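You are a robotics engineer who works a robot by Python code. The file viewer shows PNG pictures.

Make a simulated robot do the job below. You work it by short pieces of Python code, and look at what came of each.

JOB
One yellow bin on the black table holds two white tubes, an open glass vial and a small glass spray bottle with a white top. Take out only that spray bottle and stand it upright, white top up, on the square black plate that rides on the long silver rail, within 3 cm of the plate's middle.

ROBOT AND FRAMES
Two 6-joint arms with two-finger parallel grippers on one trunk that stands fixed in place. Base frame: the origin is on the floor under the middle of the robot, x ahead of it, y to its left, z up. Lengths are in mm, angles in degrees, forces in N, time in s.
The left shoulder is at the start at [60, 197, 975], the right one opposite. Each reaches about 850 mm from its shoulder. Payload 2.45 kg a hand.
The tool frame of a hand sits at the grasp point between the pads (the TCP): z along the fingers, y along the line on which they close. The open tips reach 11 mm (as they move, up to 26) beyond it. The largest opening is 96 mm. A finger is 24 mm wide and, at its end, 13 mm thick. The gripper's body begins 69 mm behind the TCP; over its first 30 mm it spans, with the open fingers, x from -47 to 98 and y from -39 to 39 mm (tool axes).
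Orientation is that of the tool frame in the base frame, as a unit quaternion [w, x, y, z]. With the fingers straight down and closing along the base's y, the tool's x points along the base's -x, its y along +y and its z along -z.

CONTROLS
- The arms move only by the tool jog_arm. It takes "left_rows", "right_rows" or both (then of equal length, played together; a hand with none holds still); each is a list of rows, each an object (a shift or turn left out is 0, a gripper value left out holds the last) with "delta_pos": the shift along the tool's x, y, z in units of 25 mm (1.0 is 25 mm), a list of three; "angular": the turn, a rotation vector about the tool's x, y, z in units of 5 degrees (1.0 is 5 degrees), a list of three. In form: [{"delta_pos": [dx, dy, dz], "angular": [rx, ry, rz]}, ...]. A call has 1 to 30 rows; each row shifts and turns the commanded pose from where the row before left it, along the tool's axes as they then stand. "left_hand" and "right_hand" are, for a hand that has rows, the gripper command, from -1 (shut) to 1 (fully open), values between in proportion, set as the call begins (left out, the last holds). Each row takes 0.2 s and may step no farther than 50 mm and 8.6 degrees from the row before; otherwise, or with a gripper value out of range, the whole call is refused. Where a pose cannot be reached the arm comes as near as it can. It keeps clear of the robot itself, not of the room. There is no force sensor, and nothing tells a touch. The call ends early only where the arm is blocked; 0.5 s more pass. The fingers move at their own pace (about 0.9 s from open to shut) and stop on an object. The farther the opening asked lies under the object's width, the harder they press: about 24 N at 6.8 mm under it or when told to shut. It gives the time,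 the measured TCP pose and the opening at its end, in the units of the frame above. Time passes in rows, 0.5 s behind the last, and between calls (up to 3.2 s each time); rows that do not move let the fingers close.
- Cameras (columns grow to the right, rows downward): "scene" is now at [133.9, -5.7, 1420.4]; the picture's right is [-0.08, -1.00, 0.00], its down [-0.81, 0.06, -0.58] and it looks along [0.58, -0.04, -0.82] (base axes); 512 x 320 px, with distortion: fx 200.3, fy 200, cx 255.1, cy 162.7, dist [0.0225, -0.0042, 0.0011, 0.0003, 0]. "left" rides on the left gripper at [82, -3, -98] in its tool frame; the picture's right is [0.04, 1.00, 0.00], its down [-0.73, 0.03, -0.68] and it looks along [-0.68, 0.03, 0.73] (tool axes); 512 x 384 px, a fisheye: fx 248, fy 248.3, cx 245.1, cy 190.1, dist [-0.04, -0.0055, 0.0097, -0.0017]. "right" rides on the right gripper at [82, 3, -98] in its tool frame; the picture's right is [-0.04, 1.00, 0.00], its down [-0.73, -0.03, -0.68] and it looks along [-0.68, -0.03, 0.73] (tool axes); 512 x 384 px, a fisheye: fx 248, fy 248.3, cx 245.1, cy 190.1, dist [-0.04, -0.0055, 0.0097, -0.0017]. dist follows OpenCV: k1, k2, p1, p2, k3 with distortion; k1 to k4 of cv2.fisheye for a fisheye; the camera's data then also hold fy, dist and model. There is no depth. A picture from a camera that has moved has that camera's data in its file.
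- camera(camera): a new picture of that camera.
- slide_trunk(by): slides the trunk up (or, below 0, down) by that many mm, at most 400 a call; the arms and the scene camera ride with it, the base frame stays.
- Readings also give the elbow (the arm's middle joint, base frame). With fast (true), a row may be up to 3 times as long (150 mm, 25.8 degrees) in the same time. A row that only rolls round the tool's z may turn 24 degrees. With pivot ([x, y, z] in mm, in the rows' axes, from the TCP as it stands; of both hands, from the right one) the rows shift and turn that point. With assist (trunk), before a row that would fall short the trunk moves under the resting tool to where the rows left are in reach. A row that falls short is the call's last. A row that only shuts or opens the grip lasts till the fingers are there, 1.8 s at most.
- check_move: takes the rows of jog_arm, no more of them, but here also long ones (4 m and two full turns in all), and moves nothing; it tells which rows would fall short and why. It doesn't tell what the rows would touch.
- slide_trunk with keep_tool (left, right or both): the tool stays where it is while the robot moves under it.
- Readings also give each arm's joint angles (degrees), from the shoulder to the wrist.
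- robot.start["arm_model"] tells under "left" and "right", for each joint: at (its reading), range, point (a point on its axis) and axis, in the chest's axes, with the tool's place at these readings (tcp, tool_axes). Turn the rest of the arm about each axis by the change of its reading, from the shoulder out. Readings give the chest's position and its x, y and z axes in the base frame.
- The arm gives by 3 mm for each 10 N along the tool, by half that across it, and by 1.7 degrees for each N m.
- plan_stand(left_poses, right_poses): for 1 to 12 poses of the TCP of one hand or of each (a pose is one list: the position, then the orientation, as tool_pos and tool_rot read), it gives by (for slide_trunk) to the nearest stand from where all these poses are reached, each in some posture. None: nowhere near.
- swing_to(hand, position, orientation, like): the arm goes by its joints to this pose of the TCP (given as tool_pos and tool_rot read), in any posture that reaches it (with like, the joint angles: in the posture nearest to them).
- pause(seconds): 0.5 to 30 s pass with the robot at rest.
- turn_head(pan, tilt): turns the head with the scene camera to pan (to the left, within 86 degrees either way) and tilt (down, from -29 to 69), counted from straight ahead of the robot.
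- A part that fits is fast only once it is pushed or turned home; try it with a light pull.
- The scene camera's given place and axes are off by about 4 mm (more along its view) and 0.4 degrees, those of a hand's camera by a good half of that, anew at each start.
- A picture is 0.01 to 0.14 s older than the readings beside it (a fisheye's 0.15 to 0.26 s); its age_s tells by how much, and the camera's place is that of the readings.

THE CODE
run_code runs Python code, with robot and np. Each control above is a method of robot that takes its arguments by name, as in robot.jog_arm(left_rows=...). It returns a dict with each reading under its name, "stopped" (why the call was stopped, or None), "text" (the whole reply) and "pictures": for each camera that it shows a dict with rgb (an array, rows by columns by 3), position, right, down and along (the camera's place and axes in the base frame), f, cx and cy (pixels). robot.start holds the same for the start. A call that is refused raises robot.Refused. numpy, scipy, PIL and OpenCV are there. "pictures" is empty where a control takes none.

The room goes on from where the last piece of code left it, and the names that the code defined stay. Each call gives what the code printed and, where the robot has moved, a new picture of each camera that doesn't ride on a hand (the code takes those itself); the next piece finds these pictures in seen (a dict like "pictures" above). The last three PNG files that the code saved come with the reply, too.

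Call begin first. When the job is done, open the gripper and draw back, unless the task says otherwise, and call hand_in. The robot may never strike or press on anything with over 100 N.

Request:
begin()

```text
The code runs in /workdir/runs/start0.
clock: 0.0
left_tool_pos: [437.3, 17.5, 1051.0]
left_tool_rot: [-0.001, 0.0, 1.0, -0.001]
left_finger_gap: 96.2
left_joint angles: [-35.6, 27.0, 0.0, 82.5, -16.3, 82.7, 39.4]
left_elbow: [212.3, 193.2, 1277.8]
right_tool_pos: [473.6, -380.2, 1047.6]
right_tool_rot: [0.0, 0.0, 1.0, 0.0]
right_finger_gap: 95.9
right_joint angles: [9.6, 17.3, 0.0, 73.4, -19.8, 86.1, -8.8]
right_elbow: [191.8, -325.6, 1261.3]
trunk travel left (down, up): [-450.0, 140.0]
chest position: [0.3, -0.8, 973.8]
chest axes: [[1.0, 0.0, -0.0006], [0.0, 1.0, 0.0], [0.0006, 0.0, 1.0]]
head pan, tilt: [-4.5, 54.7]
at 0 s; pictures: scene
```

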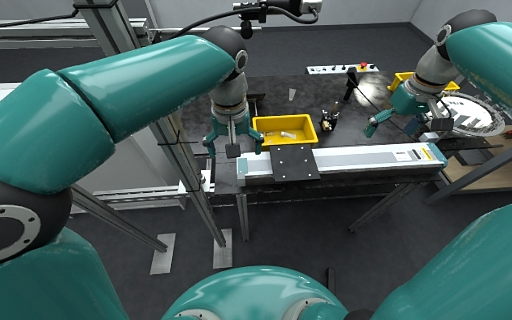

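```python
from PIL import Image
import cv2, json
print(robot.start.keys())
print(robot.start['arm_model'])
def save(p,name,s=2):
    im=Image.fromarray(p['rgb']); im=im.resize((im.width*s,im.height*s),Image.LANCZOS); im.save(name)
P={}
for c in ['scene','left','right']:
    r=robot.camera(camera=c)
    P[c]=r['pictures'][c]
    save(P[c],c+'.png',3 if c=='scene' else 2)
    print({k:v for k,v in P[c].items() if k!='rgb'})
print(r['text'])
```

```text
dict_keys(['stopped', 'text', 'clock', 'left_tool_pos', 'left_tool_rot', 'left_finger_gap', 'left_joint angles', 'left_elbow', 'right_tool_pos', 'right_tool_rot', 'right_finger_gap', 'right_joint angles', 'right_elbow', 'trunk travel left (down, up)', 'chest position', 'chest axes', 'head pan, tilt', 'pictures', 'arm_model'])
{'left': {'at': [-35.59, 27.03, 0.0, 82.52, -16.28, 82.68, 39.39], 'range': [[-129.0, 129.0], [-84.0, 118.0], [0.0, 0.0], [2.0, 147.0], [-164.0, 164.0], [-115.0, 115.0], [-172.0, 172.0]], 'point': [[59.5, 143.0, -147.0], [59.4, 197.2, 1.5], [96.5, 202.9, 94.7], [208.7, 193.5, 303.3], [288.3, 141.0, 325.6], [436.9, 18.8, 301.2], [437.0, 18.7, 231.2]], 'axis': [[-0.0005, 0.3429, 0.9394], [0.5822, 0.7639, -0.2785], [0.0, 0.0, 0.0], [0.5822, 0.7639, -0.2785], [-0.7664, 0.63, 0.1259], [0.635, 0.7725, -0.0004], [-0.001, 0.0013, 1.0]], 'slides': [False, False, False, False, False, False, False], 'tcp': [437.2, 18.5, 79.6], 'tool_axes': [[-1.0, 0.0006, -0.001], [0.0006, 1.0, -0.0013], [0.001, -0.0013, -1.0]]}, 'right': {'at': [9.59, 17.32, 0.0, 73.38, -19.81, 86.06, -8.78], 'range': [[-129.0, 129.0], [-84.0, 118.0], [0.0, 0.0], [2.0, 147.0], [-164.0, 164.0], [-115.0, 115.0], [-172.0, 172.0]], 'point': [[59.5, -142.9, -147.0], [59.4, -197.2, 1.5], [88.9, -234.7, 89.9], [191.0, -324.0, 284.3], [281.4, -350.2, 311.4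], [472.6, -379.7, 298.2], [472.7, -379.7, 228.2]], 'axis': [[0.0005, 0.3429, -0.9394], [0.1665, 0.9262, 0.3382], [0.0, 0.0, 0.0], [0.1665, 0.9262, 0.3382], [0.986, -0.1523, -0.0681], [0.1527, 0.9883, 0.0001], [0.0006, 0.0, -1.0]], 'slides': [False, False, False, False, False, False, False], 'tcp': [472.7, -379.7, 76.6], 'tool_axes': [[-1.0, 0.0001, -0.0006], [0.0001, 1.0, 0.0], [0.0006, 0.0, -1.0]]}}
{'position': array([ 133.9,   -5.7, 1420.4]), 'right': array([-0.0777, -0.997 ,  0.    ]), 'down': array([-0.8136,  0.0634, -0.5779]), 'along': array([ 0.5762, -0.0449, -0.8161]), 'f': 200.3, 'cx': 255.1, 'cy': 162.7, 'fy': 200.0, 'dist': array([ 0.0225, -0.0042,  0.0011,  0.0003,  0.    ]), 'model': 'radial', 'age_s': 0.1}
{'position': array([ 356.3,   16.6, 1148. ]), 'right': array([-4.000e-02,  9.992e-01, -9.000e-04]), 'down': array([0.7338, 0.0299, 0.6787]), 'along': array([ 0.6783,  0.0265, -0.7344]), 'f': 248.0, 'cx': 245.1, 'cy': 190.1, 'fy': 248.3, 'dist': array([-0.04  , -0.0055,  0.0097, -0.0017]), 'model': 'fisheye', 'age_s': 0.22}
{'position': array([ 392.7, -376.7, 1146.4]), 'right': array([3.980e-02, 9.992e-01, 3.000e-04]), 'down': array([ 0.7344, -0.0295,  0.678 ]), 'along': array([ 0.6775, -0.0268, -0.735 ]), 'f': 248.0, 'cx': 245.1, 'cy': 190.1, 'fy': 248.3, 'dist': array([-0.04  , -0.0055,  0.0097, -0.0017]), 'model': 'fisheye', 'age_s': 0.191}
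taken
at 0 s; pictures: scene.png, left.png, right.png
```

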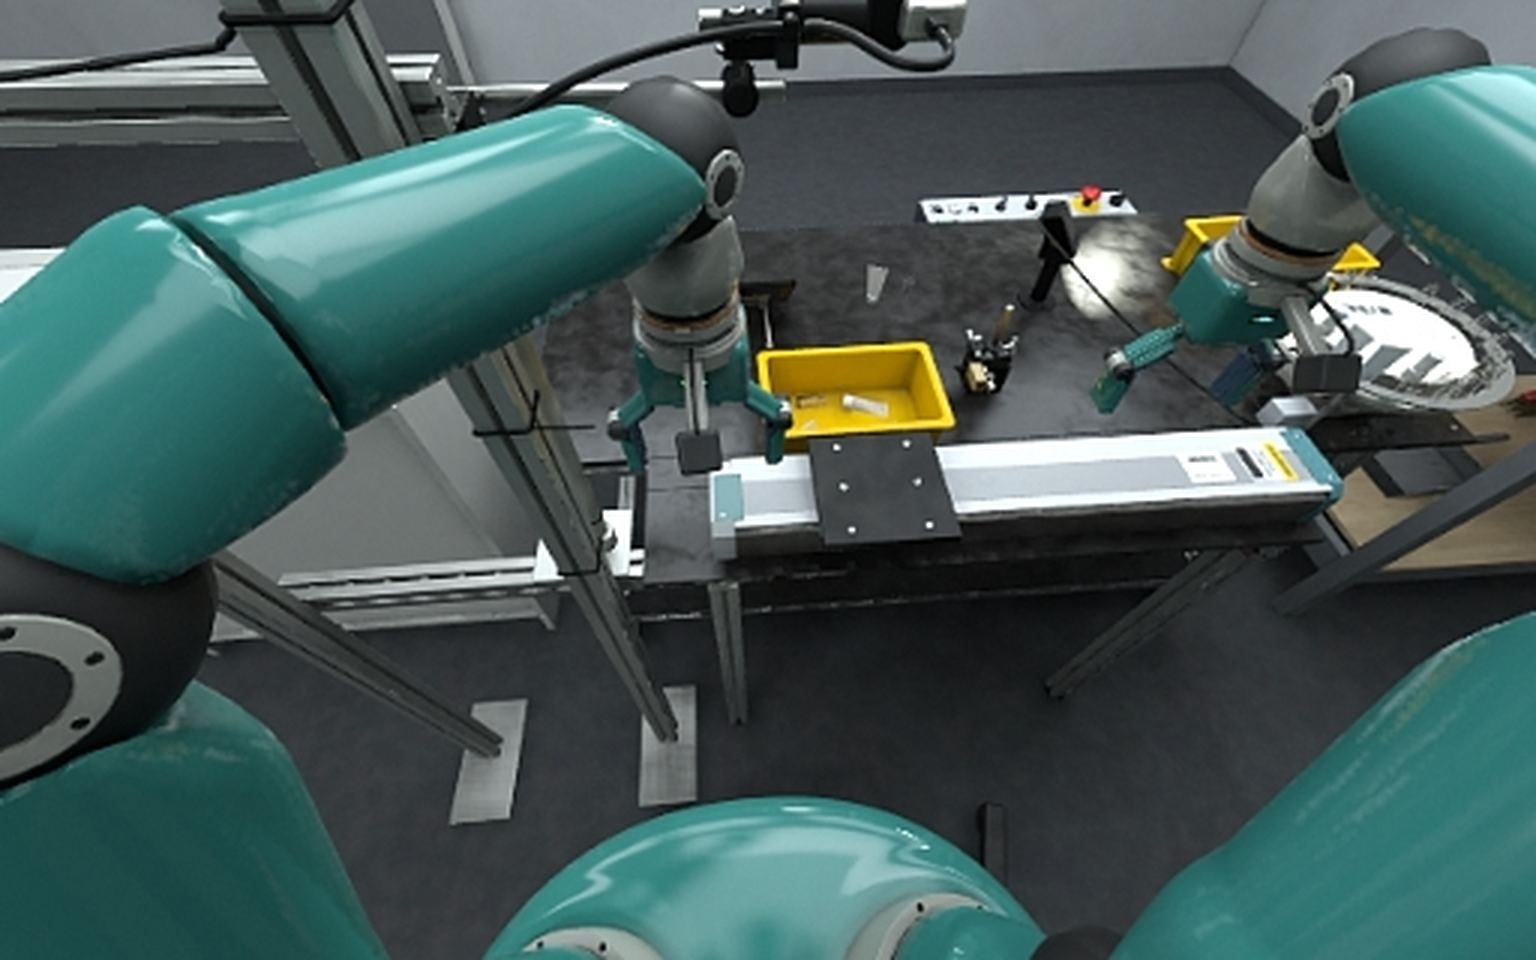

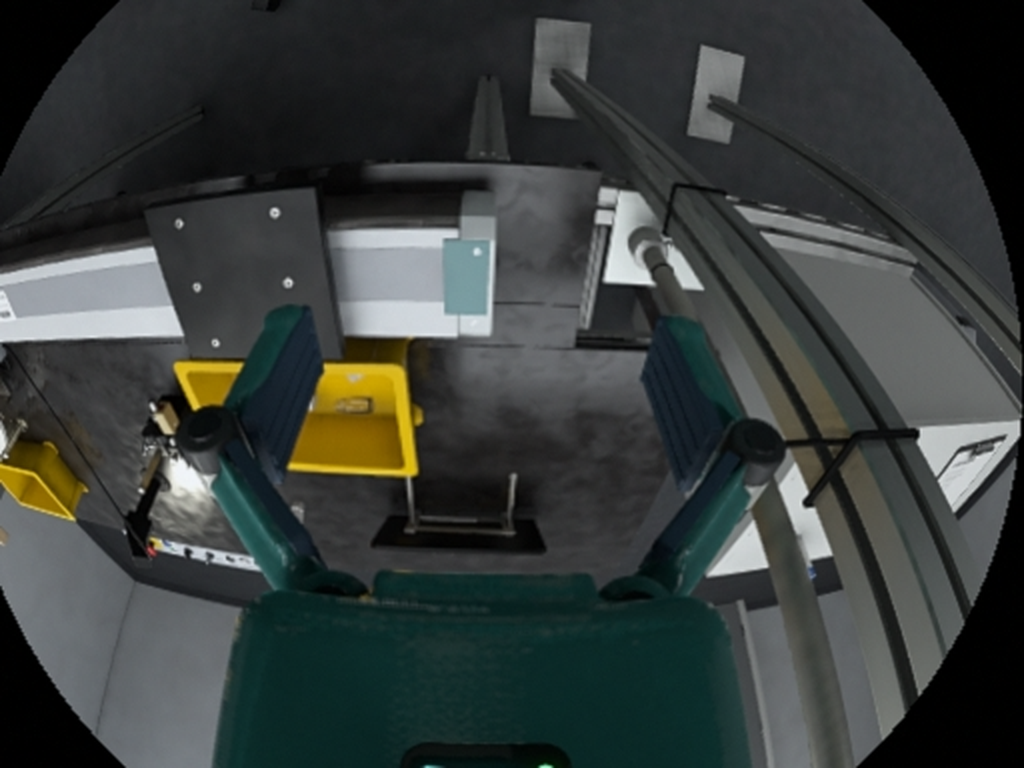

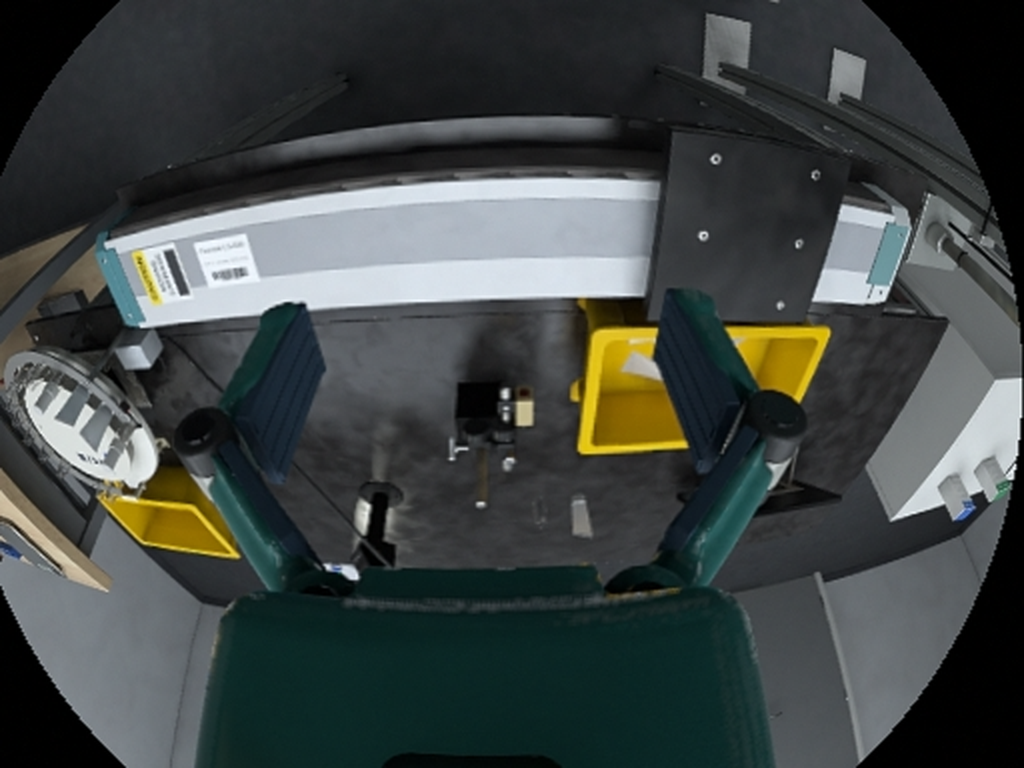

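```python
from scipy.spatial.transform import Rotation as Rot
def ray(p,u,v):
    K=np.array([[p['f'],0,p['cx']],[0,p['fy'],p['cy']],[0,0,1.]])
    if p['model']=='fisheye':
        xd=(u-p['cx'])/p['f']; yd=(v-p['cy'])/p['fy']; rd=np.hypot(xd,yd); k=p['dist']; th=rd
        for i in range(30):
            th=rd/(1+k[0]*th**2+k[1]*th**4+k[2]*th**6+k[3]*th**8)
        d=np.array([np.sin(th)*xd/max(rd,1e-9),np.sin(th)*yd/max(rd,1e-9),np.cos(th)])
    else:
        x=cv2.undistortPoints(np.array([[[u,v]]],float),K,np.array(p['dist']))[0,0]
        d=np.array([x[0],x[1],1.])
    w=d[0]*p['right']+d[1]*p['down']+d[2]*p['along']
    return np.array(p['position'],float),w/np.linalg.norm(w)
def proj(p,X):
    X=np.atleast_2d(np.array(X,float))-p['position']
    c=np.stack([X@p['right'],X@p['down'],X@p['along']],1); k=p['dist']
    if p['model']=='fisheye':
        r=np.hypot(c[:,0],c[:,1]); th=np.arctan2(r,c[:,2]); td=th*(1+k[0]*th**2+k[1]*th**4+k[2]*th**6+k[3]*th**8)
        return np.stack([p['cx']+p['f']*td*c[:,0]/np.maximum(r,1e-9),p['cy']+p['fy']*td*c[:,1]/np.maximum(r,1e-9)],1)
    x=c[:,0]/c[:,2];y=c[:,1]/c[:,2];r2=x*x+y*y;g=1+k[0]*r2+k[1]*r2**2+k[4]*r2**3
    xd=x*g+2*k[2]*x*y+k[3]*(r2+2*x*x); yd=y*g+k[2]*(r2+2*y*y)+2*k[3]*x*y
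    return np.stack([p['cx']+p['f']*xd,p['cy']+p['fy']*yd],1)
def tri(*obs):
    A=np.zeros((3,3));b=np.zeros(3);rs=[]
    for p,u,v in obs:
        o,d=ray(p,u,v);M=np.eye(3)-np.outer(d,d);A+=M;b+=M@o;rs.append((o,M))
    X=np.linalg.solve(A,b)
    return X.round(1),[round(float(np.linalg.norm(M@(X-o))),1) for o,M in rs]
def onz(p,u,v,z):
    o,d=ray(p,u,v);return (o+d*(z-o[2])/d[2]).round(1)
def S(p,u,v,s): return (p,(u+.5)/s-.5,(v+.5)/s-.5)
sc,L,R=P['scene'],P['left'],P['right']
print('screw near left',tri(S(sc,851,529,3),S(L,275,213,2),S(R,815,175,2)))
print('screw near right',tri(S(sc,929,524,3),S(L,179,223,2),S(R,715,159,2)))
print('screw mid left',tri(S(sc,843,486,3),S(L,288,283,2),S(R,798,243,2)))
print('screw mid right',tri(S(sc,917,482,3),S(L,197,287,2),S(R,703,236,2)))
print('screw far left',tri(S(sc,836,447,3),S(R,780,305,2)))
print('screw far right',tri(S(sc,906,443,3),S(L,215,343,2)))
print('bin far right',tri(S(sc,926,343,3),S(R,580,452,2)))
print('bin near right',tri(S(sc,954,428,3),S(R,592,329,2),S(L,175,363,2)))
print('bin far left',tri(S(sc,757,352,3),S(L,417,474,2)))
print('bin near left',tri(S(R,830,327,2),S(L,405,366,2)))
print('vial',tri(S(sc,812,402,3),S(L,353,405,2)))
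print('tube table',tri(S(sc,876,283,3),S(R,581,516,2)))
def crop(p,u0,v0,u1,v1,s,name):
    im=Image.fromarray(p['rgb']).crop((u0,v0,u1,v1)); im=im.resize((im.width*s,im.height*s),Image.BICUBIC); im.save(name)
crop(sc,240,100,340,190,10,'a.png')
```

```text
screw near left (array([ 485.4, -132.9,  832. ]), [2.5, 3.7, 4.0])
screw near right (array([ 485.7, -223.4,  831.1]), [2.3, 3.3, 3.9])
screw mid left (array([ 546.4, -133. ,  831.8]), [2.5, 3.7, 3.8])
screw mid right (array([ 547.1, -223.1,  830.8]), [2.2, 3.6, 3.0])
screw far left (array([ 608. , -131.5,  828.7]), [1.7, 1.7])
screw far right (array([ 599.9, -216.2,  843.7]), [1.7, 1.7])
bin far right (array([ 809.2, -296.8,  813.5]), [0.9, 0.9])
bin near right (array([ 646.3, -299.1,  813.6]), [3.7, 2.6, 5.5])
bin far left (array([786.8, -44.5, 834. ]), [1.5, 1.5])
bin near left (array([640.8, -48.3, 818.7]), [3.7, 3.7])
vial (array([ 736.7, -119. ,  780.5]), [0.9, 0.9])
tube table (array([1023.5, -268.1,  765. ]), [1.3, 1.3])
at 0 s; pictures: a.png
```

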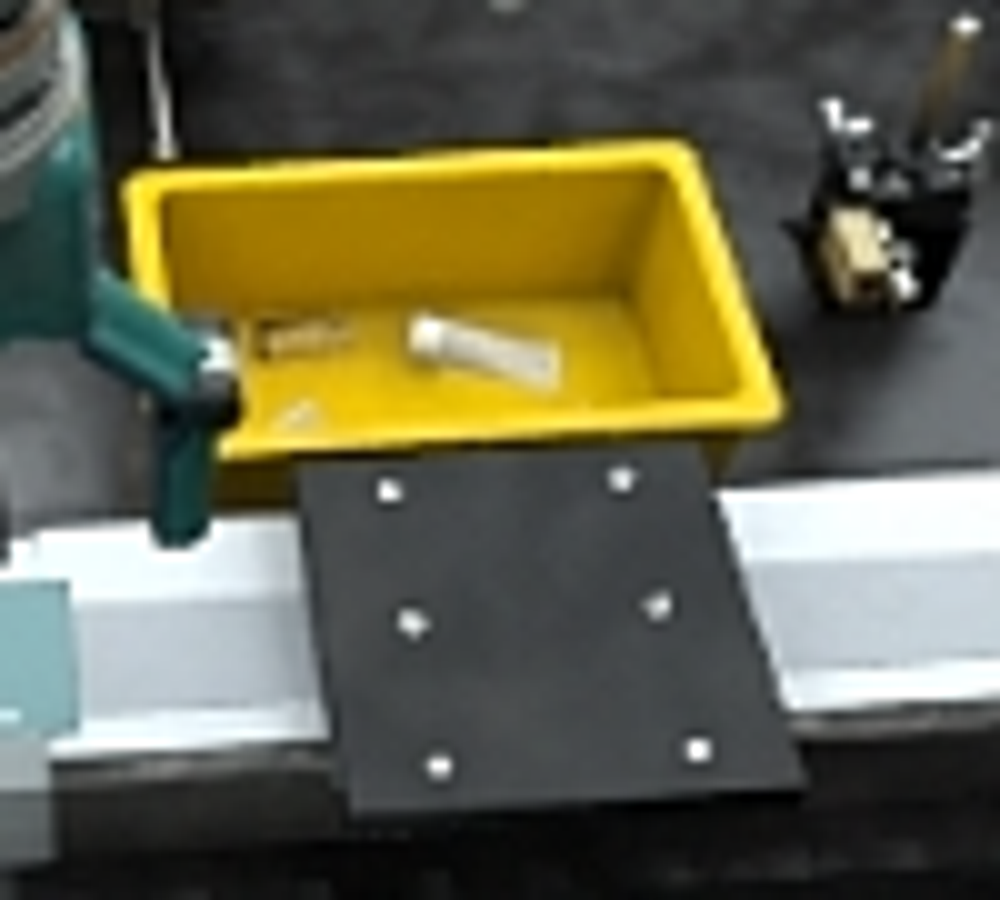

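```python
r=robot.turn_head(pan=0,tilt=20)
h1=robot.camera(camera='scene')['pictures']['scene']; save(h1,'a.png',3)
print({k:v for k,v in h1.items() if k!='rgb'})
r=robot.turn_head(pan=-10,tilt=45)
h2=robot.camera(camera='scene')['pictures']['scene']; save(h2,'b.png',3)
print({k:v for k,v in h2.items() if k!='rgb'})
```

```text
{'position': array([ 1.5510e+02, -1.0000e-01,  1.4726e+03]), 'right': array([-4.e-04, -1.e+00,  0.e+00]), 'down': array([-3.432e-01,  2.000e-04, -9.393e-01]), 'along': array([ 9.393e-01, -4.000e-04, -3.432e-01]), 'f': 200.3, 'cx': 255.1, 'cy': 162.7, 'fy': 200.0, 'dist': array([ 0.0225, -0.0042,  0.0011,  0.0003,  0.    ]), 'model': 'radial', 'age_s': 0.105}
{'position': array([ 141.7,  -14.4, 1433.4]), 'right': array([-1.749e-01, -9.846e-01,  1.000e-04]), 'down': array([-0.6973,  0.1238, -0.706 ]), 'along': array([ 0.6951, -0.1236, -0.7082]), 'f': 200.3, 'cx': 255.1, 'cy': 162.7, 'fy': 200.0, 'dist': array([ 0.0225, -0.0042,  0.0011,  0.0003,  0.    ]), 'model': 'radial', 'age_s': 0.101}
at 3 s; pictures: scene, a.png, b.png
```

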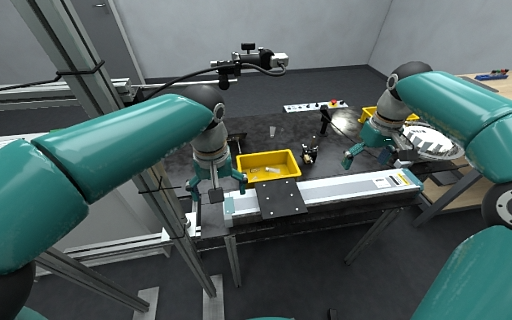

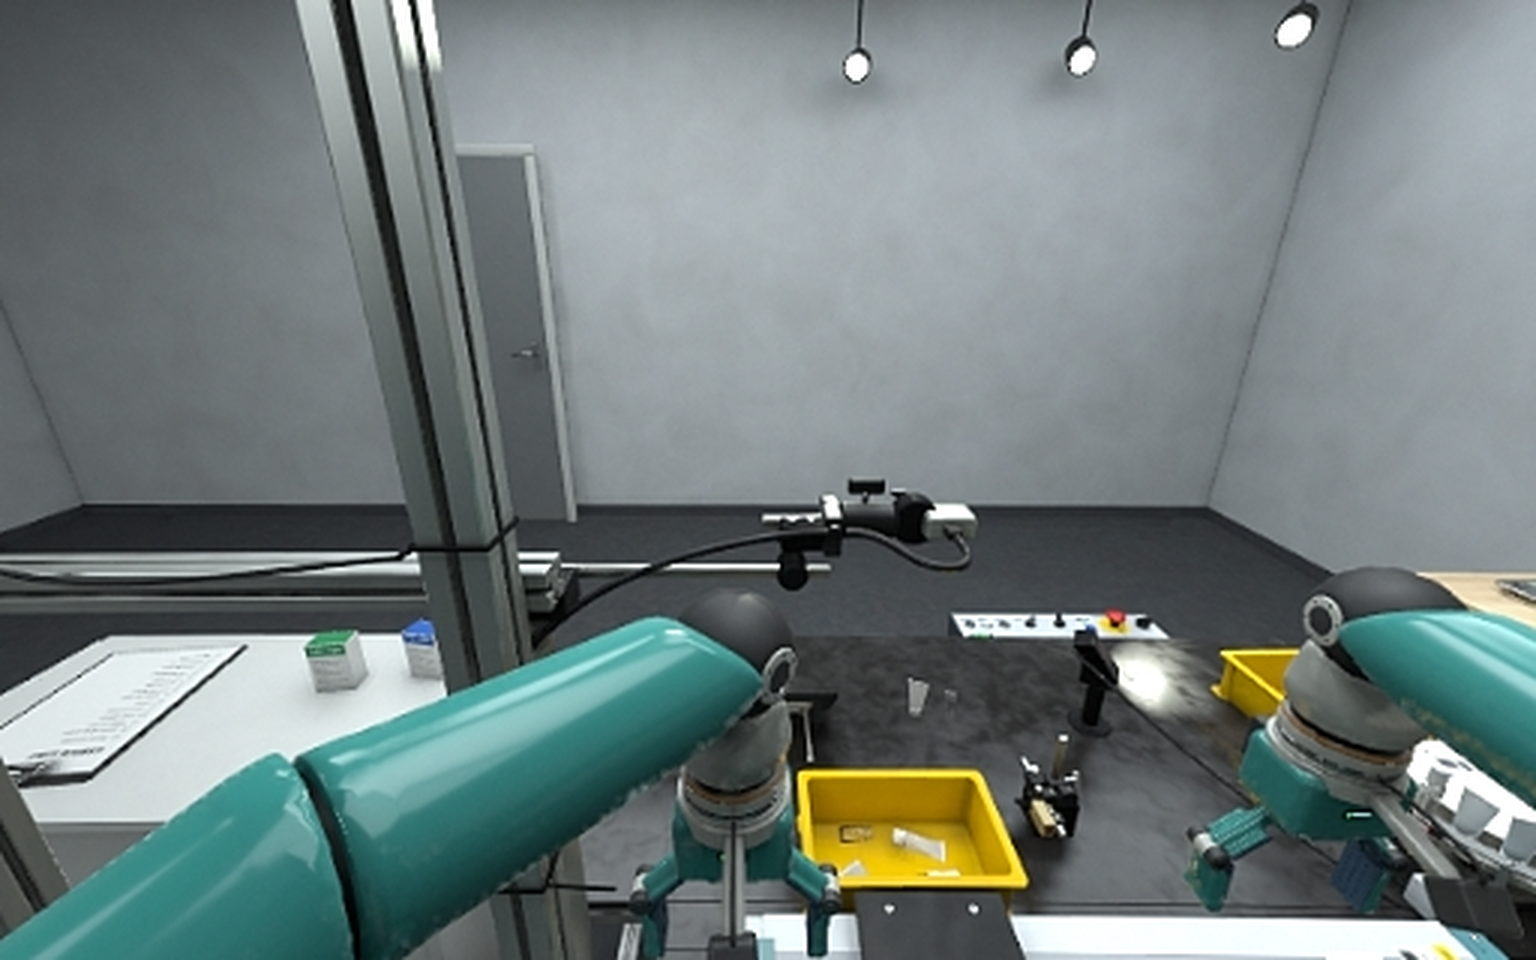

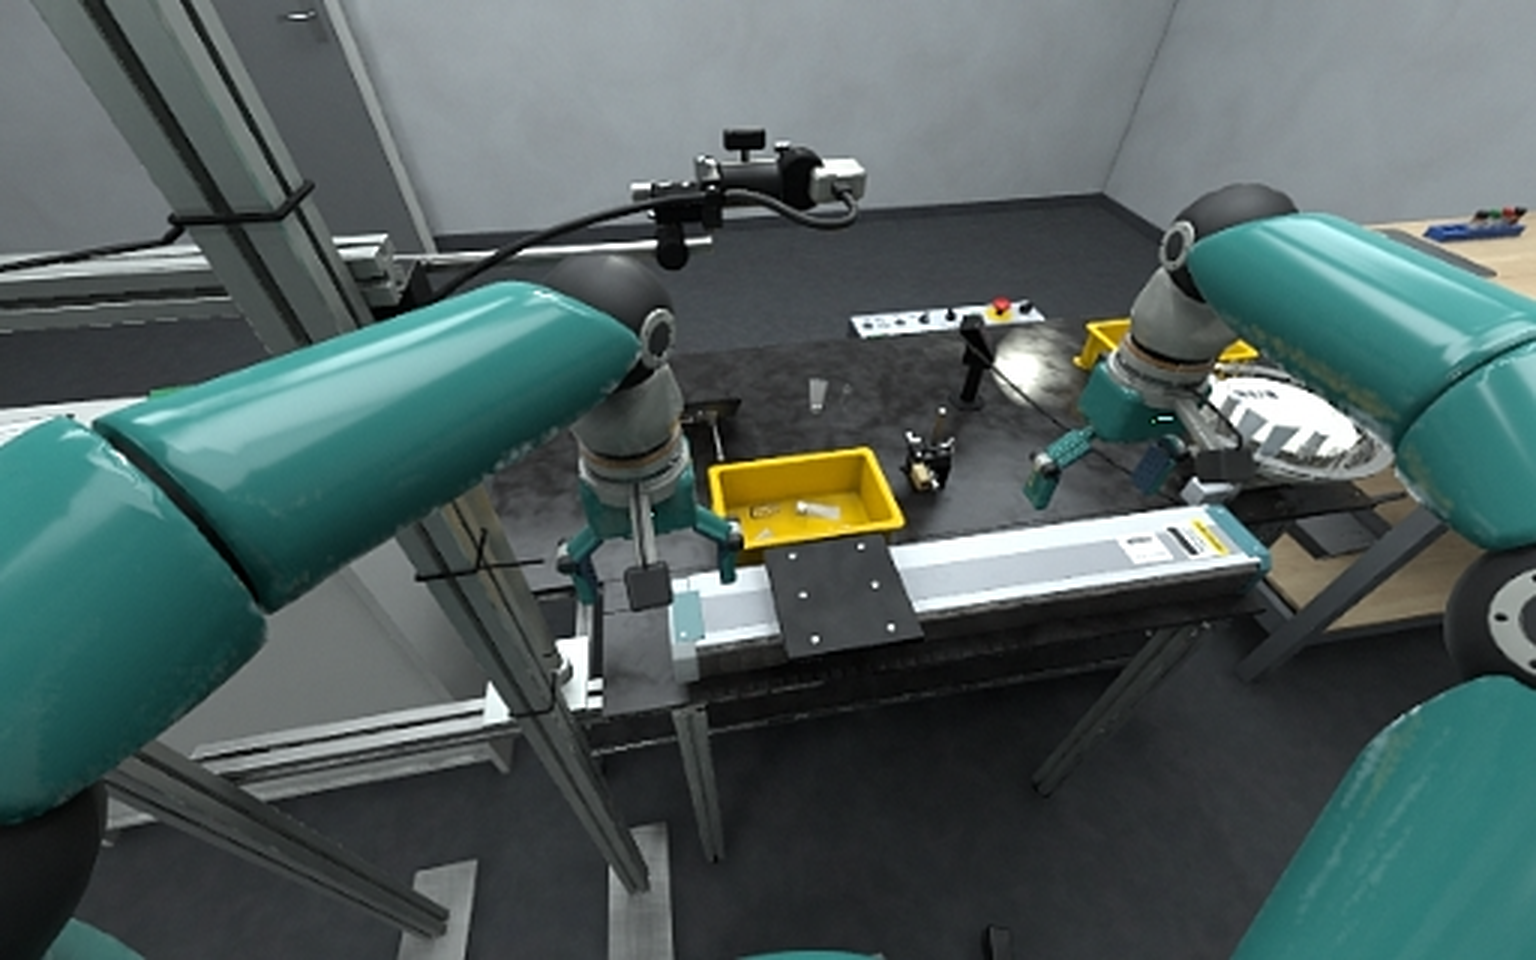

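```python
print('knob',tri(S(h1,793,575,3),S(h2,672,252,3),S(sc,740,97,3)))
print('rod end',tri(S(h1,829,569,3),S(h2,711,240,3),S(sc,785,90,3)))
print('cam right end',tri(S(h1,977,522,3),S(h2,865,172,3)))
print('cable low',tri(S(h1,945,567,3),S(h2,828,224,3),S(sc,920,67,3)))
print('top knob',tri(S(h1,866,486,3),S(h2,744,139,3)))
print('tie',tri(S(h1,517,520,3),S(h2,313,183,3)))
print('tie2',tri(S(h1,615,889,3),S(h2,543,561,3),S(sc,594,427,3),S(L,918,433,2)))
print(r['text'])
for x in [600,700,750]:
  for z in [760,950]:
    print(x,z,robot.plan_stand(right_poses=[[x,-170,z,0,0,1,0]])['text'])
```

```text
knob (array([ 591.3,  -22.7, 1238.9]), [0.7, 0.7, 0.8])
rod end (array([ 598.6,  -53.3, 1240.8]), [1.4, 2.4, 2.4])
cam right end (array([ 582.7, -163.1, 1289.5]), [0.5, 0.5])
cable low (array([ 546.1, -129.9, 1269.5]), [0.1, 1.1, 1.1])
top knob (array([ 633.7,  -84.9, 1300.6]), [0.3, 0.3])
tie (array([ 505.7,  155.9, 1324.1]), [1.0, 1.0])
tie2 (array([ 408.8,   89.6, 1116.6]), [8.5, 3.4, 1.3, 10.8])
clock: 2.7
left_tool_pos: [438.7, 18.4, 1050.0]
left_tool_rot: [-0.001, 0.0, 1.0, -0.001]
left_finger_gap: 96.2
left_joint angles: [-35.5, 27.1, 0.0, 82.5, -16.3, 82.6, 39.4]
left_elbow: [212.3, 193.2, 1277.8]
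right_tool_pos: [474.2, -379.8, 1046.9]
right_tool_rot: [-0.001, 0.0, 1.0, 0.0]
right_finger_gap: 95.9
right_joint angles: [9.6, 17.4, 0.0, 73.4, -19.8, 86.0, -8.8]
right_elbow: [192.5, -323.0, 1259.4]
trunk travel left (down, up): [-450.0, 140.0]
chest position: [0.3, -0.8, 973.8]
chest axes: [[1.0, 0.0, -0.0006], [0.0, 1.0, 0.0], [0.0006, 0.0, 1.0]]
head pan, tilt: [-10.1, 45.1]
600 760 by: 0.0
600 950 by: 100.0
700 760 by: None
700 950 by: None
750 760 by: None
750 950 by: None
at 3 s; pictures: scene
```

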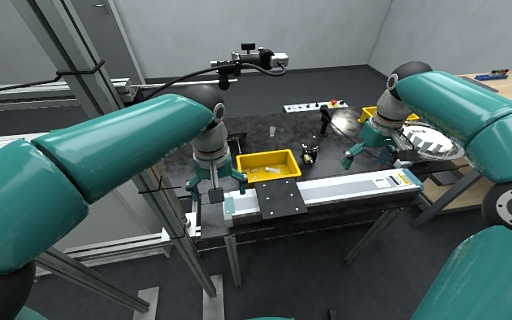

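```python
def q2R(q): return Rot.from_quat([q[1],q[2],q[3],q[0]]).as_matrix()
def R2q(M):
    q=Rot.from_matrix(M).as_quat(); return [float(q[3]),float(q[0]),float(q[1]),float(q[2])]
def Rx(a): return Rot.from_euler('x',a,degrees=True).as_matrix()
def Ry(a): return Rot.from_euler('y',a,degrees=True).as_matrix()
def Rz(a): return Rot.from_euler('z',a,degrees=True).as_matrix()
D=np.diag([-1.,1,-1])
state=r
def pose(h='right'): return np.array(state[h+'_tool_pos'],float),q2R(state[h+'_tool_rot'])
def mkrows(p0,R0,p1,R1,step=25,astep=6):
    p1=np.array(p1,float); rv=Rot.from_matrix(R0.T@R1).as_rotvec()
    n=int(max(1,np.ceil(np.linalg.norm(p1-p0)/step),np.ceil(np.degrees(np.linalg.norm(rv))/astep)))
    rows=[]
    for i in range(n):
        Ri=R0@Rot.from_rotvec(rv*i/n).as_matrix()
        rows.append({'delta_pos':[float(x) for x in Ri.T@(p1-p0)/n/25],'angular':[float(x) for x in np.degrees(rv)/n/5]})
    return rows
def show(h='right'):
    p,M=pose(h); print(h,p,'z',M[:,2].round(3),'y',M[:,1].round(3),'gap',state[h+'_finger_gap'],'J',state[h+'_joint angles'],'elb',state[h+'_elbow'],'chest',state['chest position'],'stop',state['stopped'])
def check(p1,R1,h='right',start=None):
    p0,R0=pose(h) if start is None else start
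    rows=mkrows(p0,R0,p1,R1,40,8)
    print(robot.check_move(**{h+'_rows':rows})['text'])
def move(p1,R1,h='right',step=25,astep=6,grip=None):
    global state
    p0,R0=pose(h); rows=mkrows(p0,R0,p1,R1,step,astep)
    for i in range(0,len(rows),30):
        kw={h+'_rows':rows[i:i+30]}
        if grip is not None: kw[h+'_hand']=grip
        state=robot.jog_arm(**kw)
        if state['stopped']: print(state['text']); break
    show(h)
def pic(c,name=None,s=2):
    p=robot.camera(camera=c)['pictures'][c]
    if name: save(p,name,s)
    return p
Rv=Ry(-20)@Rz(90)@D
print(Rv.round(2))
check([500,-330,930],Ry(-10)@Rz(90)@D)
check([670,-230,920],Rv,start=(np.array([474,-380,1047.]),D))
print(robot.plan_stand(right_poses=[[670,-230,920]+R2q(Rv)])['text'])
```

```text
[[-0.   -0.94  0.34]
 [-1.    0.    0.  ]
 [-0.   -0.34 -0.94]]
every row is in reach
every row is in reach
by: 100.0
at 3 s; pictures: scene
```

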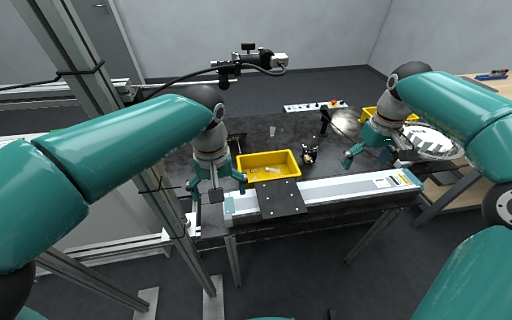

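```python
move([530,-340,935],Ry(-12)@Rz(90)@D)
move([680,-220,915],Rv)
v1=pic('right','a.png')
```

```text
right [ 530.2 -341.   934.8] z [ 0.204 -0.001 -0.979] y [-0.979 -0.002 -0.204] gap 95.9 J [9.8, 21.3, 0.0, 92.4, -21.9, 52.6, -90.6] elb [212.7, -323.7, 1250.1] chest [0.2, -0.8, 973.8] stop None
right [ 679.6 -220.7  917.5] z [ 0.344  0.    -0.939] y [-0.939  0.006 -0.344] gap 95.9 J [-3.1, 45.1, 0.0, 64.0, -25.1, 53.3, -78.1] elb [321.2, -256.0, 1179.0] chest [0.3, -0.8, 973.8] stop None
at 9 s; pictures: scene, a.png
```

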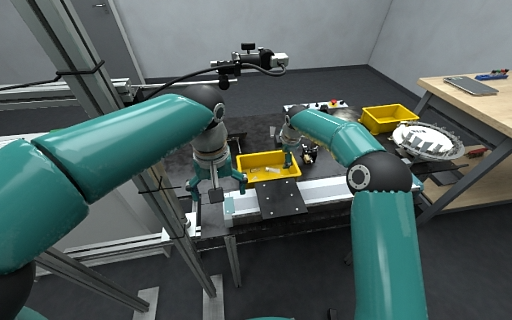

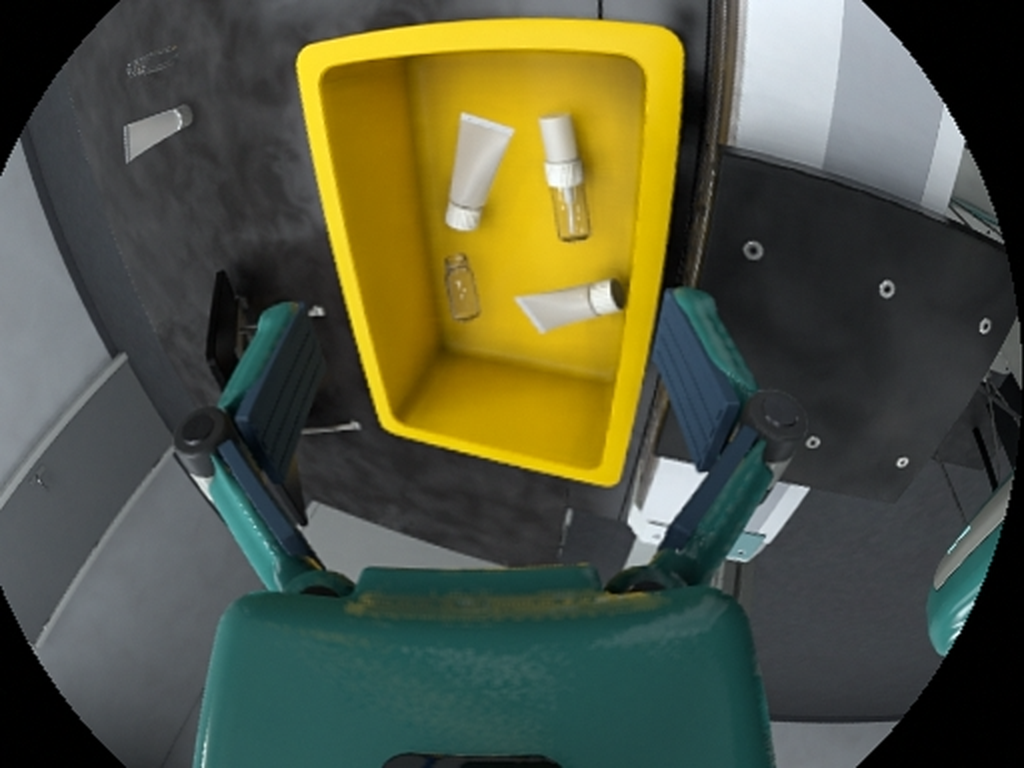

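```python
crop(v1,200,30,340,190,6,'a.png')
move([690,-130,890],Rv)
v2=pic('right','b.png')
crop(v2,200,0,360,160,6,'c.png')
```

```text
right [ 687.7 -126.8  891. ] z [ 0.341  0.002 -0.94 ] y [-0.94  -0.001 -0.341] gap 95.9 J [-11.1, 52.4, 0.0, 61.2, -28.6, 52.8, -67.9] elb [345.0, -204.7, 1161.9] chest [0.3, -0.9, 973.8] stop None
at 10 s; pictures: scene, a.png, b.png, c.png
```

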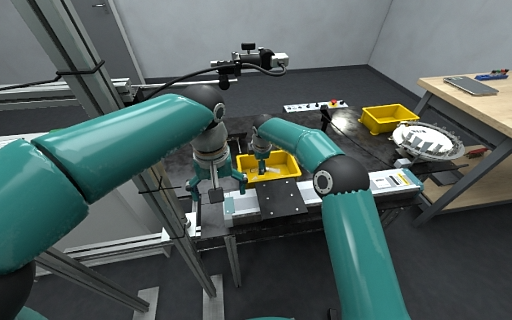

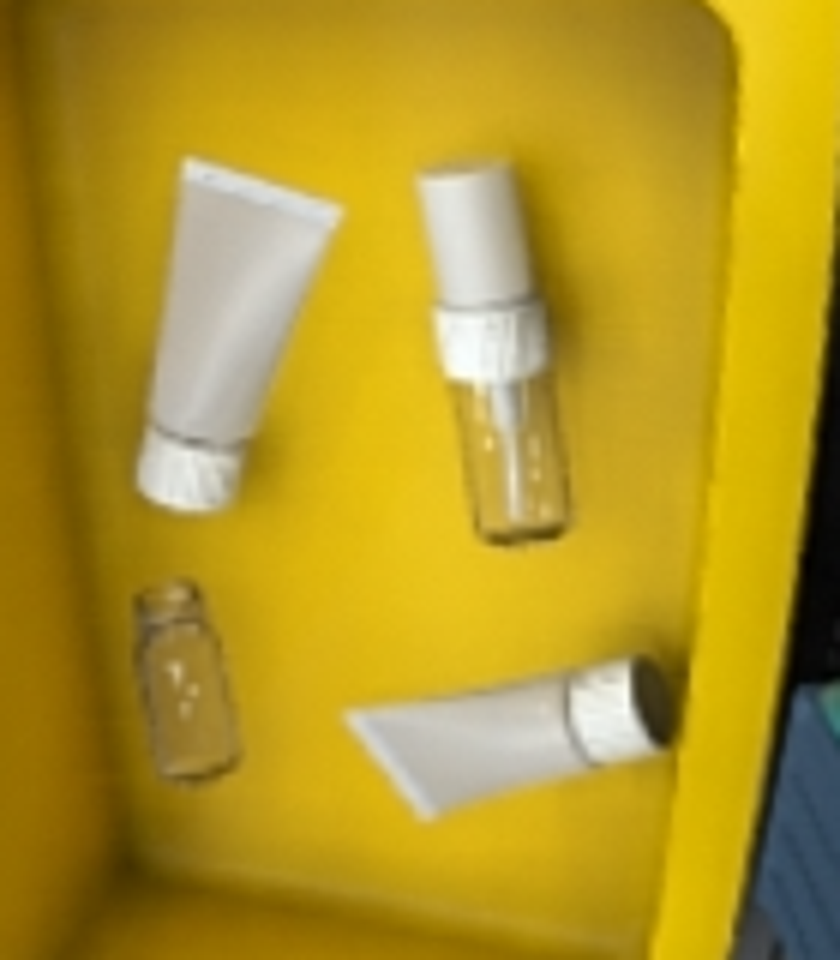

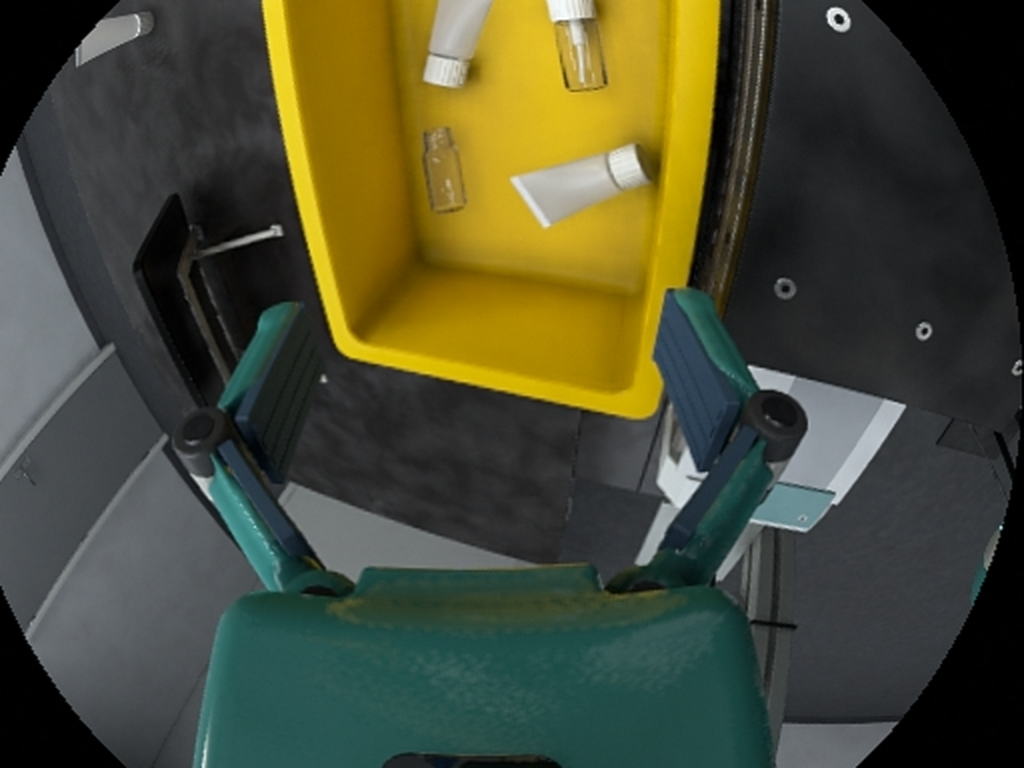

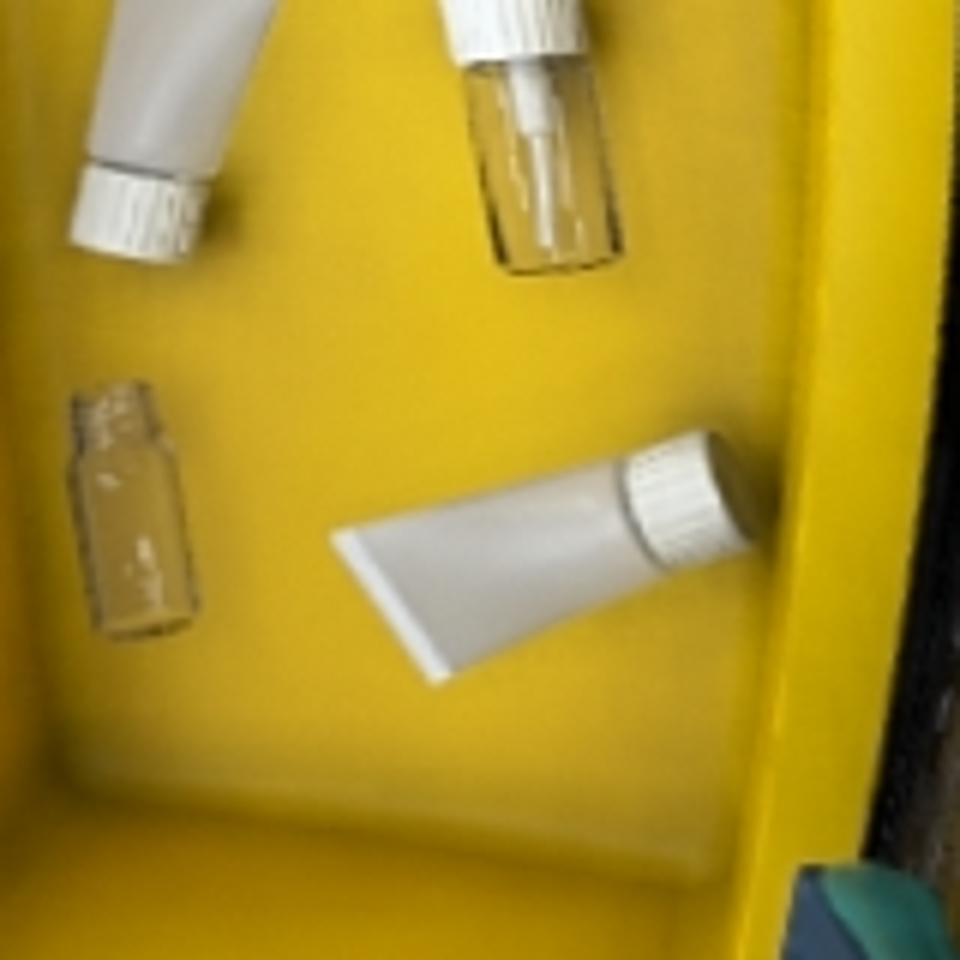

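```python
def C(p,u,v,u0,v0,s): return (p,u0+(u+.5)/s-.5,v0+(v+.5)/s-.5)
A=lambda u,v:C(v1,u,v,200,30,6)
B=lambda u,v:C(v2,u,v,200,0,6)
print('tube2 corner a',tri(A(345,714),B(331,535)))
print('tube2 corner b',tri(A(424,820),B(436,686)))
print('bottle bottom',tri(A(524,535),B(562,266)))
print('dip tube end',tri(A(517,517),B(546,247)))
print('collar low',tri(A(498,375),B(522,58)))
print('tube1 cap',tri(A(187,495),B(130,253)))
print('vial bottom',tri(A(200,770),B(150,628)))
print('screw far left',tri(S(v1,813,442,2),S(v2,785,288,2)))
print('screw far right',tri(S(v1,753,250,2),S(v2,838,20,2)), '(mismatch?)')
print('screw mid left',tri(S(v1,902,462,2),S(v2,924,331,2)))
print('bin near left',tri(S(v1,617,485,2),S(v2,652,416,2)))
print('bin far left',tri(S(v1,383,428,2),S(v2,342,354,2)))
for n,(u,v) in dict(a=(753,250),b=(886,289),c=(985,326),d=(813,442),e=(902,462)).items(): print(n,onz(*S(v1,u,v,2),830))
print(onz(*S(v2,838,20,2),830))
```

```text
tube2 corner a (array([ 729.4, -128.5,  754.8]), [0.7, 0.7])
tube2 corner b (array([ 712.2, -100.4,  750.6]), [0.9, 0.9])
bottle bottom (array([ 691.6, -178.9,  758.4]), [0.7, 0.7])
dip tube end (array([ 694. , -181.4,  756.1]), [0.3, 0.3])
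collar low (array([ 697. , -212. ,  760.9]), [0.6, 0.6])
tube1 cap (array([ 760.8, -178.5,  758. ]), [0.6, 0.6])
vial bottom (array([ 763.6, -108. ,  756.5]), [1.1, 1.1])
screw far left (array([ 601.5, -178.7,  891.7]), [26.5, 26.5])
screw far right (array([ 607.6, -227.2,  835.8]), [0.2, 0.2]) (mismatch?)
screw mid left (array([ 520.5, -143.2,  840.5]), [25.5, 25.5])
bin near left (array([641.3, -63.4, 831.6]), [0.0, 0.0])
bin far left (array([810.1, -42.7, 817.3]), [1.6, 1.6])
a [ 606.6 -224.6  830. ]
b [ 543.1 -224.4  830. ]
c [ 479.1 -224.6  830. ]
d [ 542.8 -131.   830. ]
e [ 479.3 -130.8  830. ]
[ 605.6 -227.7  830. ]
at 10 s; pictures: none, as the robot has not moved
```

```python
move([715,-255,905],Ry(-22)@Rz(90)@D)
v3=pic('right','a.png')
move([600,-215,905],Ry(-8)@Rz(90)@D)
v4=pic('right','b.png')
```

```text
right [ 716.9 -258.9  904.9] z [ 0.374 -0.    -0.928] y [-0.928 -0.006 -0.374] gap 95.9 J [1.1, 52.6, 0.0, 49.6, -21.8, 56.2, -86.7] elb [349.5, -263.1, 1138.1] chest [0.4, -0.7, 973.8] stop None
right [ 600.2 -213.1  903.2] z [ 0.145  0.001 -0.989] y [-0.989  0.006 -0.145] gap 95.9 J [-4.1, 38.4, 0.0, 77.6, -24.0, 58.9, -75.5] elb [293.9, -263.7, 1205.5] chest [0.6, -0.9, 973.8] stop None
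at 14 s; pictures: scene, a.png, b.png
```

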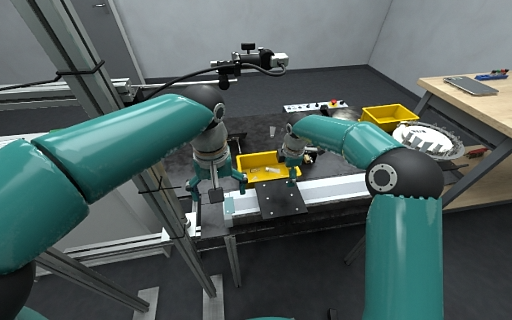

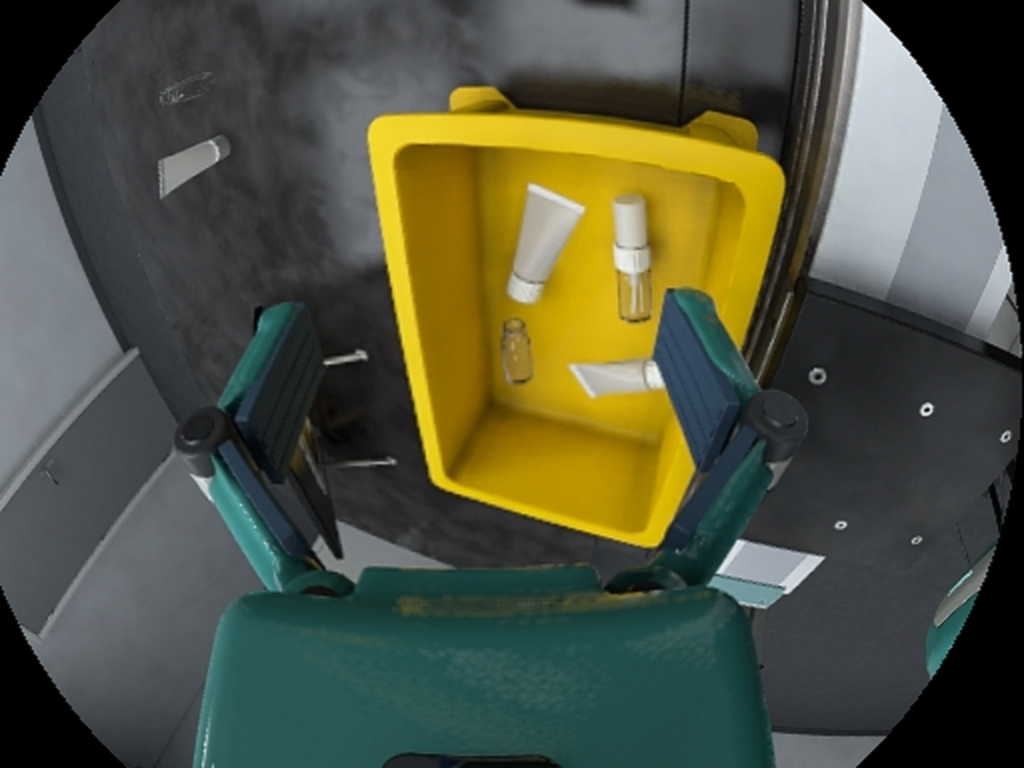

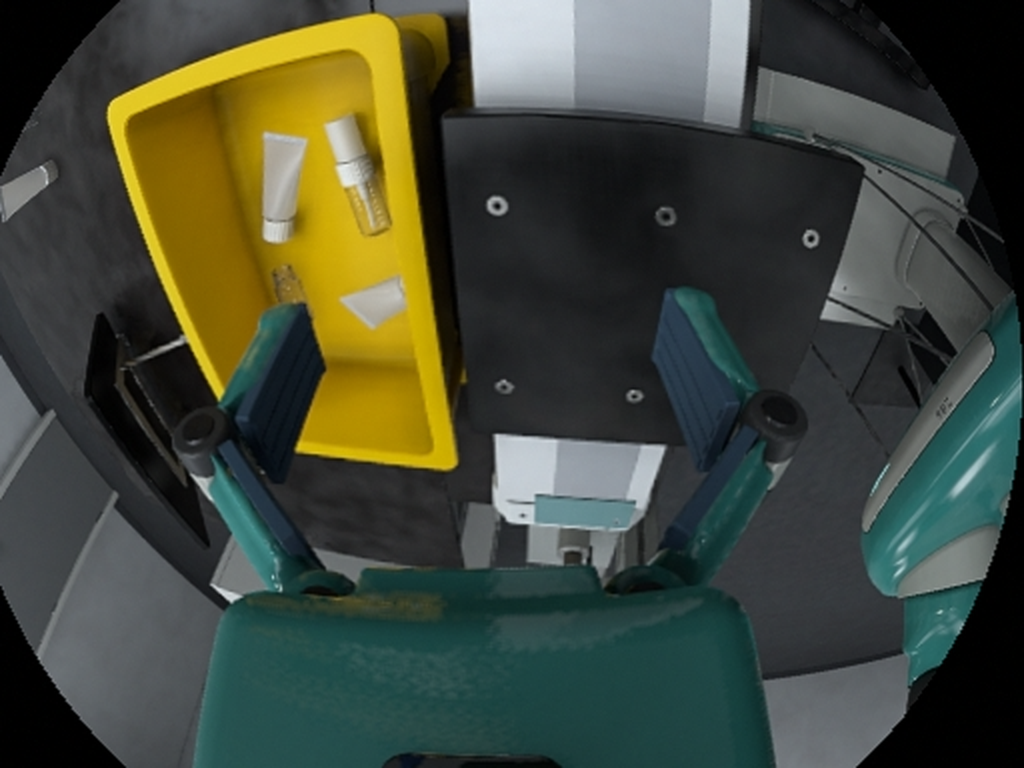

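```python
T=lambda p,u,v:S(p,u,v,2)
print('screw far right',tri(T(v1,753,250),T(v2,838,20),T(v3,818,376),T(v4,497,205)))
print('screw mid right',tri(T(v1,886,289),T(v3,926,409),T(v4,665,216)))
print('screw near right',tri(T(v1,985,326),T(v3,1005,436),T(v4,811,238)))
print('screw far left',tri(T(v2,785,288),T(v4,504,386)))
print('screw mid left',tri(T(v1,813,442),T(v2,924,331),T(v3,841,525),T(v4,634,396)))
print('plate far right',tri(T(v1,723,153),T(v3,806,287),T(v4,444,118)))
print('tube2 a',tri(A(345,714),B(331,535),T(v3,569,367),T(v4,340,299)))
print('tube1 a',tri(A(187,157),T(v3,531,184),T(v4,264,133)))
print('tube1 b',tri(A(345,210),T(v3,585,208),T(v4,307,139)))
print('bottle bottom',tri(A(524,535),B(562,266),T(v3,636,316),T(v4,376,231)))
print('bottle top',tri(A(466,175),T(v3,629,201),T(v4,340,121)))
print('collar',tri(A(493,340),T(v3,632,259),T(v4,355,172)))
print('rim inner far right',tri(T(v1,325,72),T(v3,398,149),T(v4,129,118)))
print('rim inner near right',tri(T(v1,638,62),T(v3,738,189),T(v4,364,55)))
print('rim outer near right',tri(T(v1,677,32),T(v3,778,163),T(v4,393,20)))
print('rim outer near left',tri(T(v1,617,485),T(v3,657,546),T(v4,456,467)))
for z in [815,820,825]:
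    print(z)
    print(' v1 inner near',onz(*T(v1,643,150),z),onz(*T(v1,632,280),z),'outer',onz(*T(v1,679,150),z))
    print(' v4 inner near',onz(*T(v4,386,150),z),onz(*T(v4,404,280),z),'outer',onz(*T(v4,416,150),z))
    print(' v1 inner right',onz(*T(v1,500,51),z),'outer',onz(*T(v1,500,18),z))
    print(' v3 inner right',onz(*T(v3,580,153),z),'outer',onz(*T(v3,580,117),z))
```

```text
screw far right (array([ 607.2, -227.5,  834.3]), [1.0, 0.3, 1.8, 0.9])
screw mid right (array([ 546.1, -227.5,  834.6]), [1.0, 1.8, 1.1])
screw near right (array([ 483.3, -226.9,  833.2]), [1.0, 1.6, 1.2])
screw far left (array([ 607.8, -138.3,  836.2]), [0.4, 0.4])
screw mid left (array([ 546.4, -138.1,  835.7]), [1.1, 0.2, 2.2, 1.1])
plate far right (array([ 625. , -261.2,  829.5]), [0.7, 2.2, 1.6])
tube2 a (array([ 729.9, -126.5,  750.4]), [1.7, 0.5, 1.2, 0.7])
tube1 a (array([ 761. , -246.6,  742.8]), [1.6, 1.6, 0.9])
tube1 b (array([ 728.5, -238.5,  747.8]), [1.3, 1.6, 0.5])
bottle bottom (array([ 692.1, -177.9,  752.9]), [1.9, 0.4, 2.3, 0.7])
bottle top (array([ 705.2, -247.1,  748.5]), [1.4, 2.0, 0.8])
collar (array([ 699.1, -216.3,  753.4]), [1.2, 1.2, 0.5])
rim inner far right (array([ 796.3, -287.6,  816.5]), [1.7, 0.8, 1.2])
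rim inner near right (array([ 657.8, -288.1,  816.9]), [0.9, 1.5, 1.5])
rim outer near right (array([ 644.5, -301.8,  817. ]), [1.1, 1.5, 2.5])
rim outer near left (array([640.9, -55.6, 823.6]), [1.9, 2.2, 0.5])
815
 v1 inner near [ 655.1 -252.   815. ] [ 654.1 -191.   815. ] outer [ 640.8 -254.6  815. ]
 v4 inner near [ 654.8 -244.7  815. ] [ 655.6 -181.5  815. ] outer [ 642.2 -243.8  815. ]
 v1 inner right [ 712.6 -289.7  815. ] outer [ 712.  -304.3  815. ]
 v3 inner right [ 717.  -290.9  815. ] outer [ 717.5 -305.4  815. ]
820
 v1 inner near [ 654.8 -253.4  820. ] [ 653.8 -193.9  820. ] outer [ 640.9 -255.8  820. ]
 v4 inner near [ 652.8 -246.1  820. ] [ 653.7 -184.6  820. ] outer [ 640.6 -245.2  820. ]
 v1 inner right [ 710.9 -290.1  820. ] outer [ 710.2 -304.3  820. ]
 v3 inner right [ 716.  -292.3  820. ] outer [ 716.4 -306.4  820. ]
825
 v1 inner near [ 654.5 -254.7  825. ] [ 653.6 -196.9  825. ] outer [ 641.  -257.1  825. ]
 v4 inner near [ 650.9 -247.5  825. ] [ 651.7 -187.7  825. ] outer [ 639.  -246.6  825. ]
 v1 inner right [ 709.1 -290.5  825. ] outer [ 708.5 -304.3  825. ]
 v3 inner right [ 714.9 -293.8  825. ] outer [ 715.3 -307.5  825. ]
at 14 s; pictures: none, as the robot has not moved
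```

```python
Z=[{'delta_pos':[0,0,0],'angular':[0,0,0]}]
def grip(g,h='right',n=5):
    global state
    state=robot.jog_arm(**{h+'_rows':Z*n,h+'_hand':g}); show(h)
grip(31/48-1)
v5=pic('right','a.png')
crop(v5,170,110,330,320,5,'b.png')
```

```text
right [ 600.9 -212.6  904.4] z [ 0.141  0.003 -0.99 ] y [-0.99   0.004 -0.141] gap 31.3 J [-4.1, 38.6, 0.0, 77.1, -23.9, 59.3, -75.6] elb [293.5, -264.6, 1203.4] chest [0.4, -0.8, 973.8] stop None
at 15 s; pictures: scene, a.png, b.png
```

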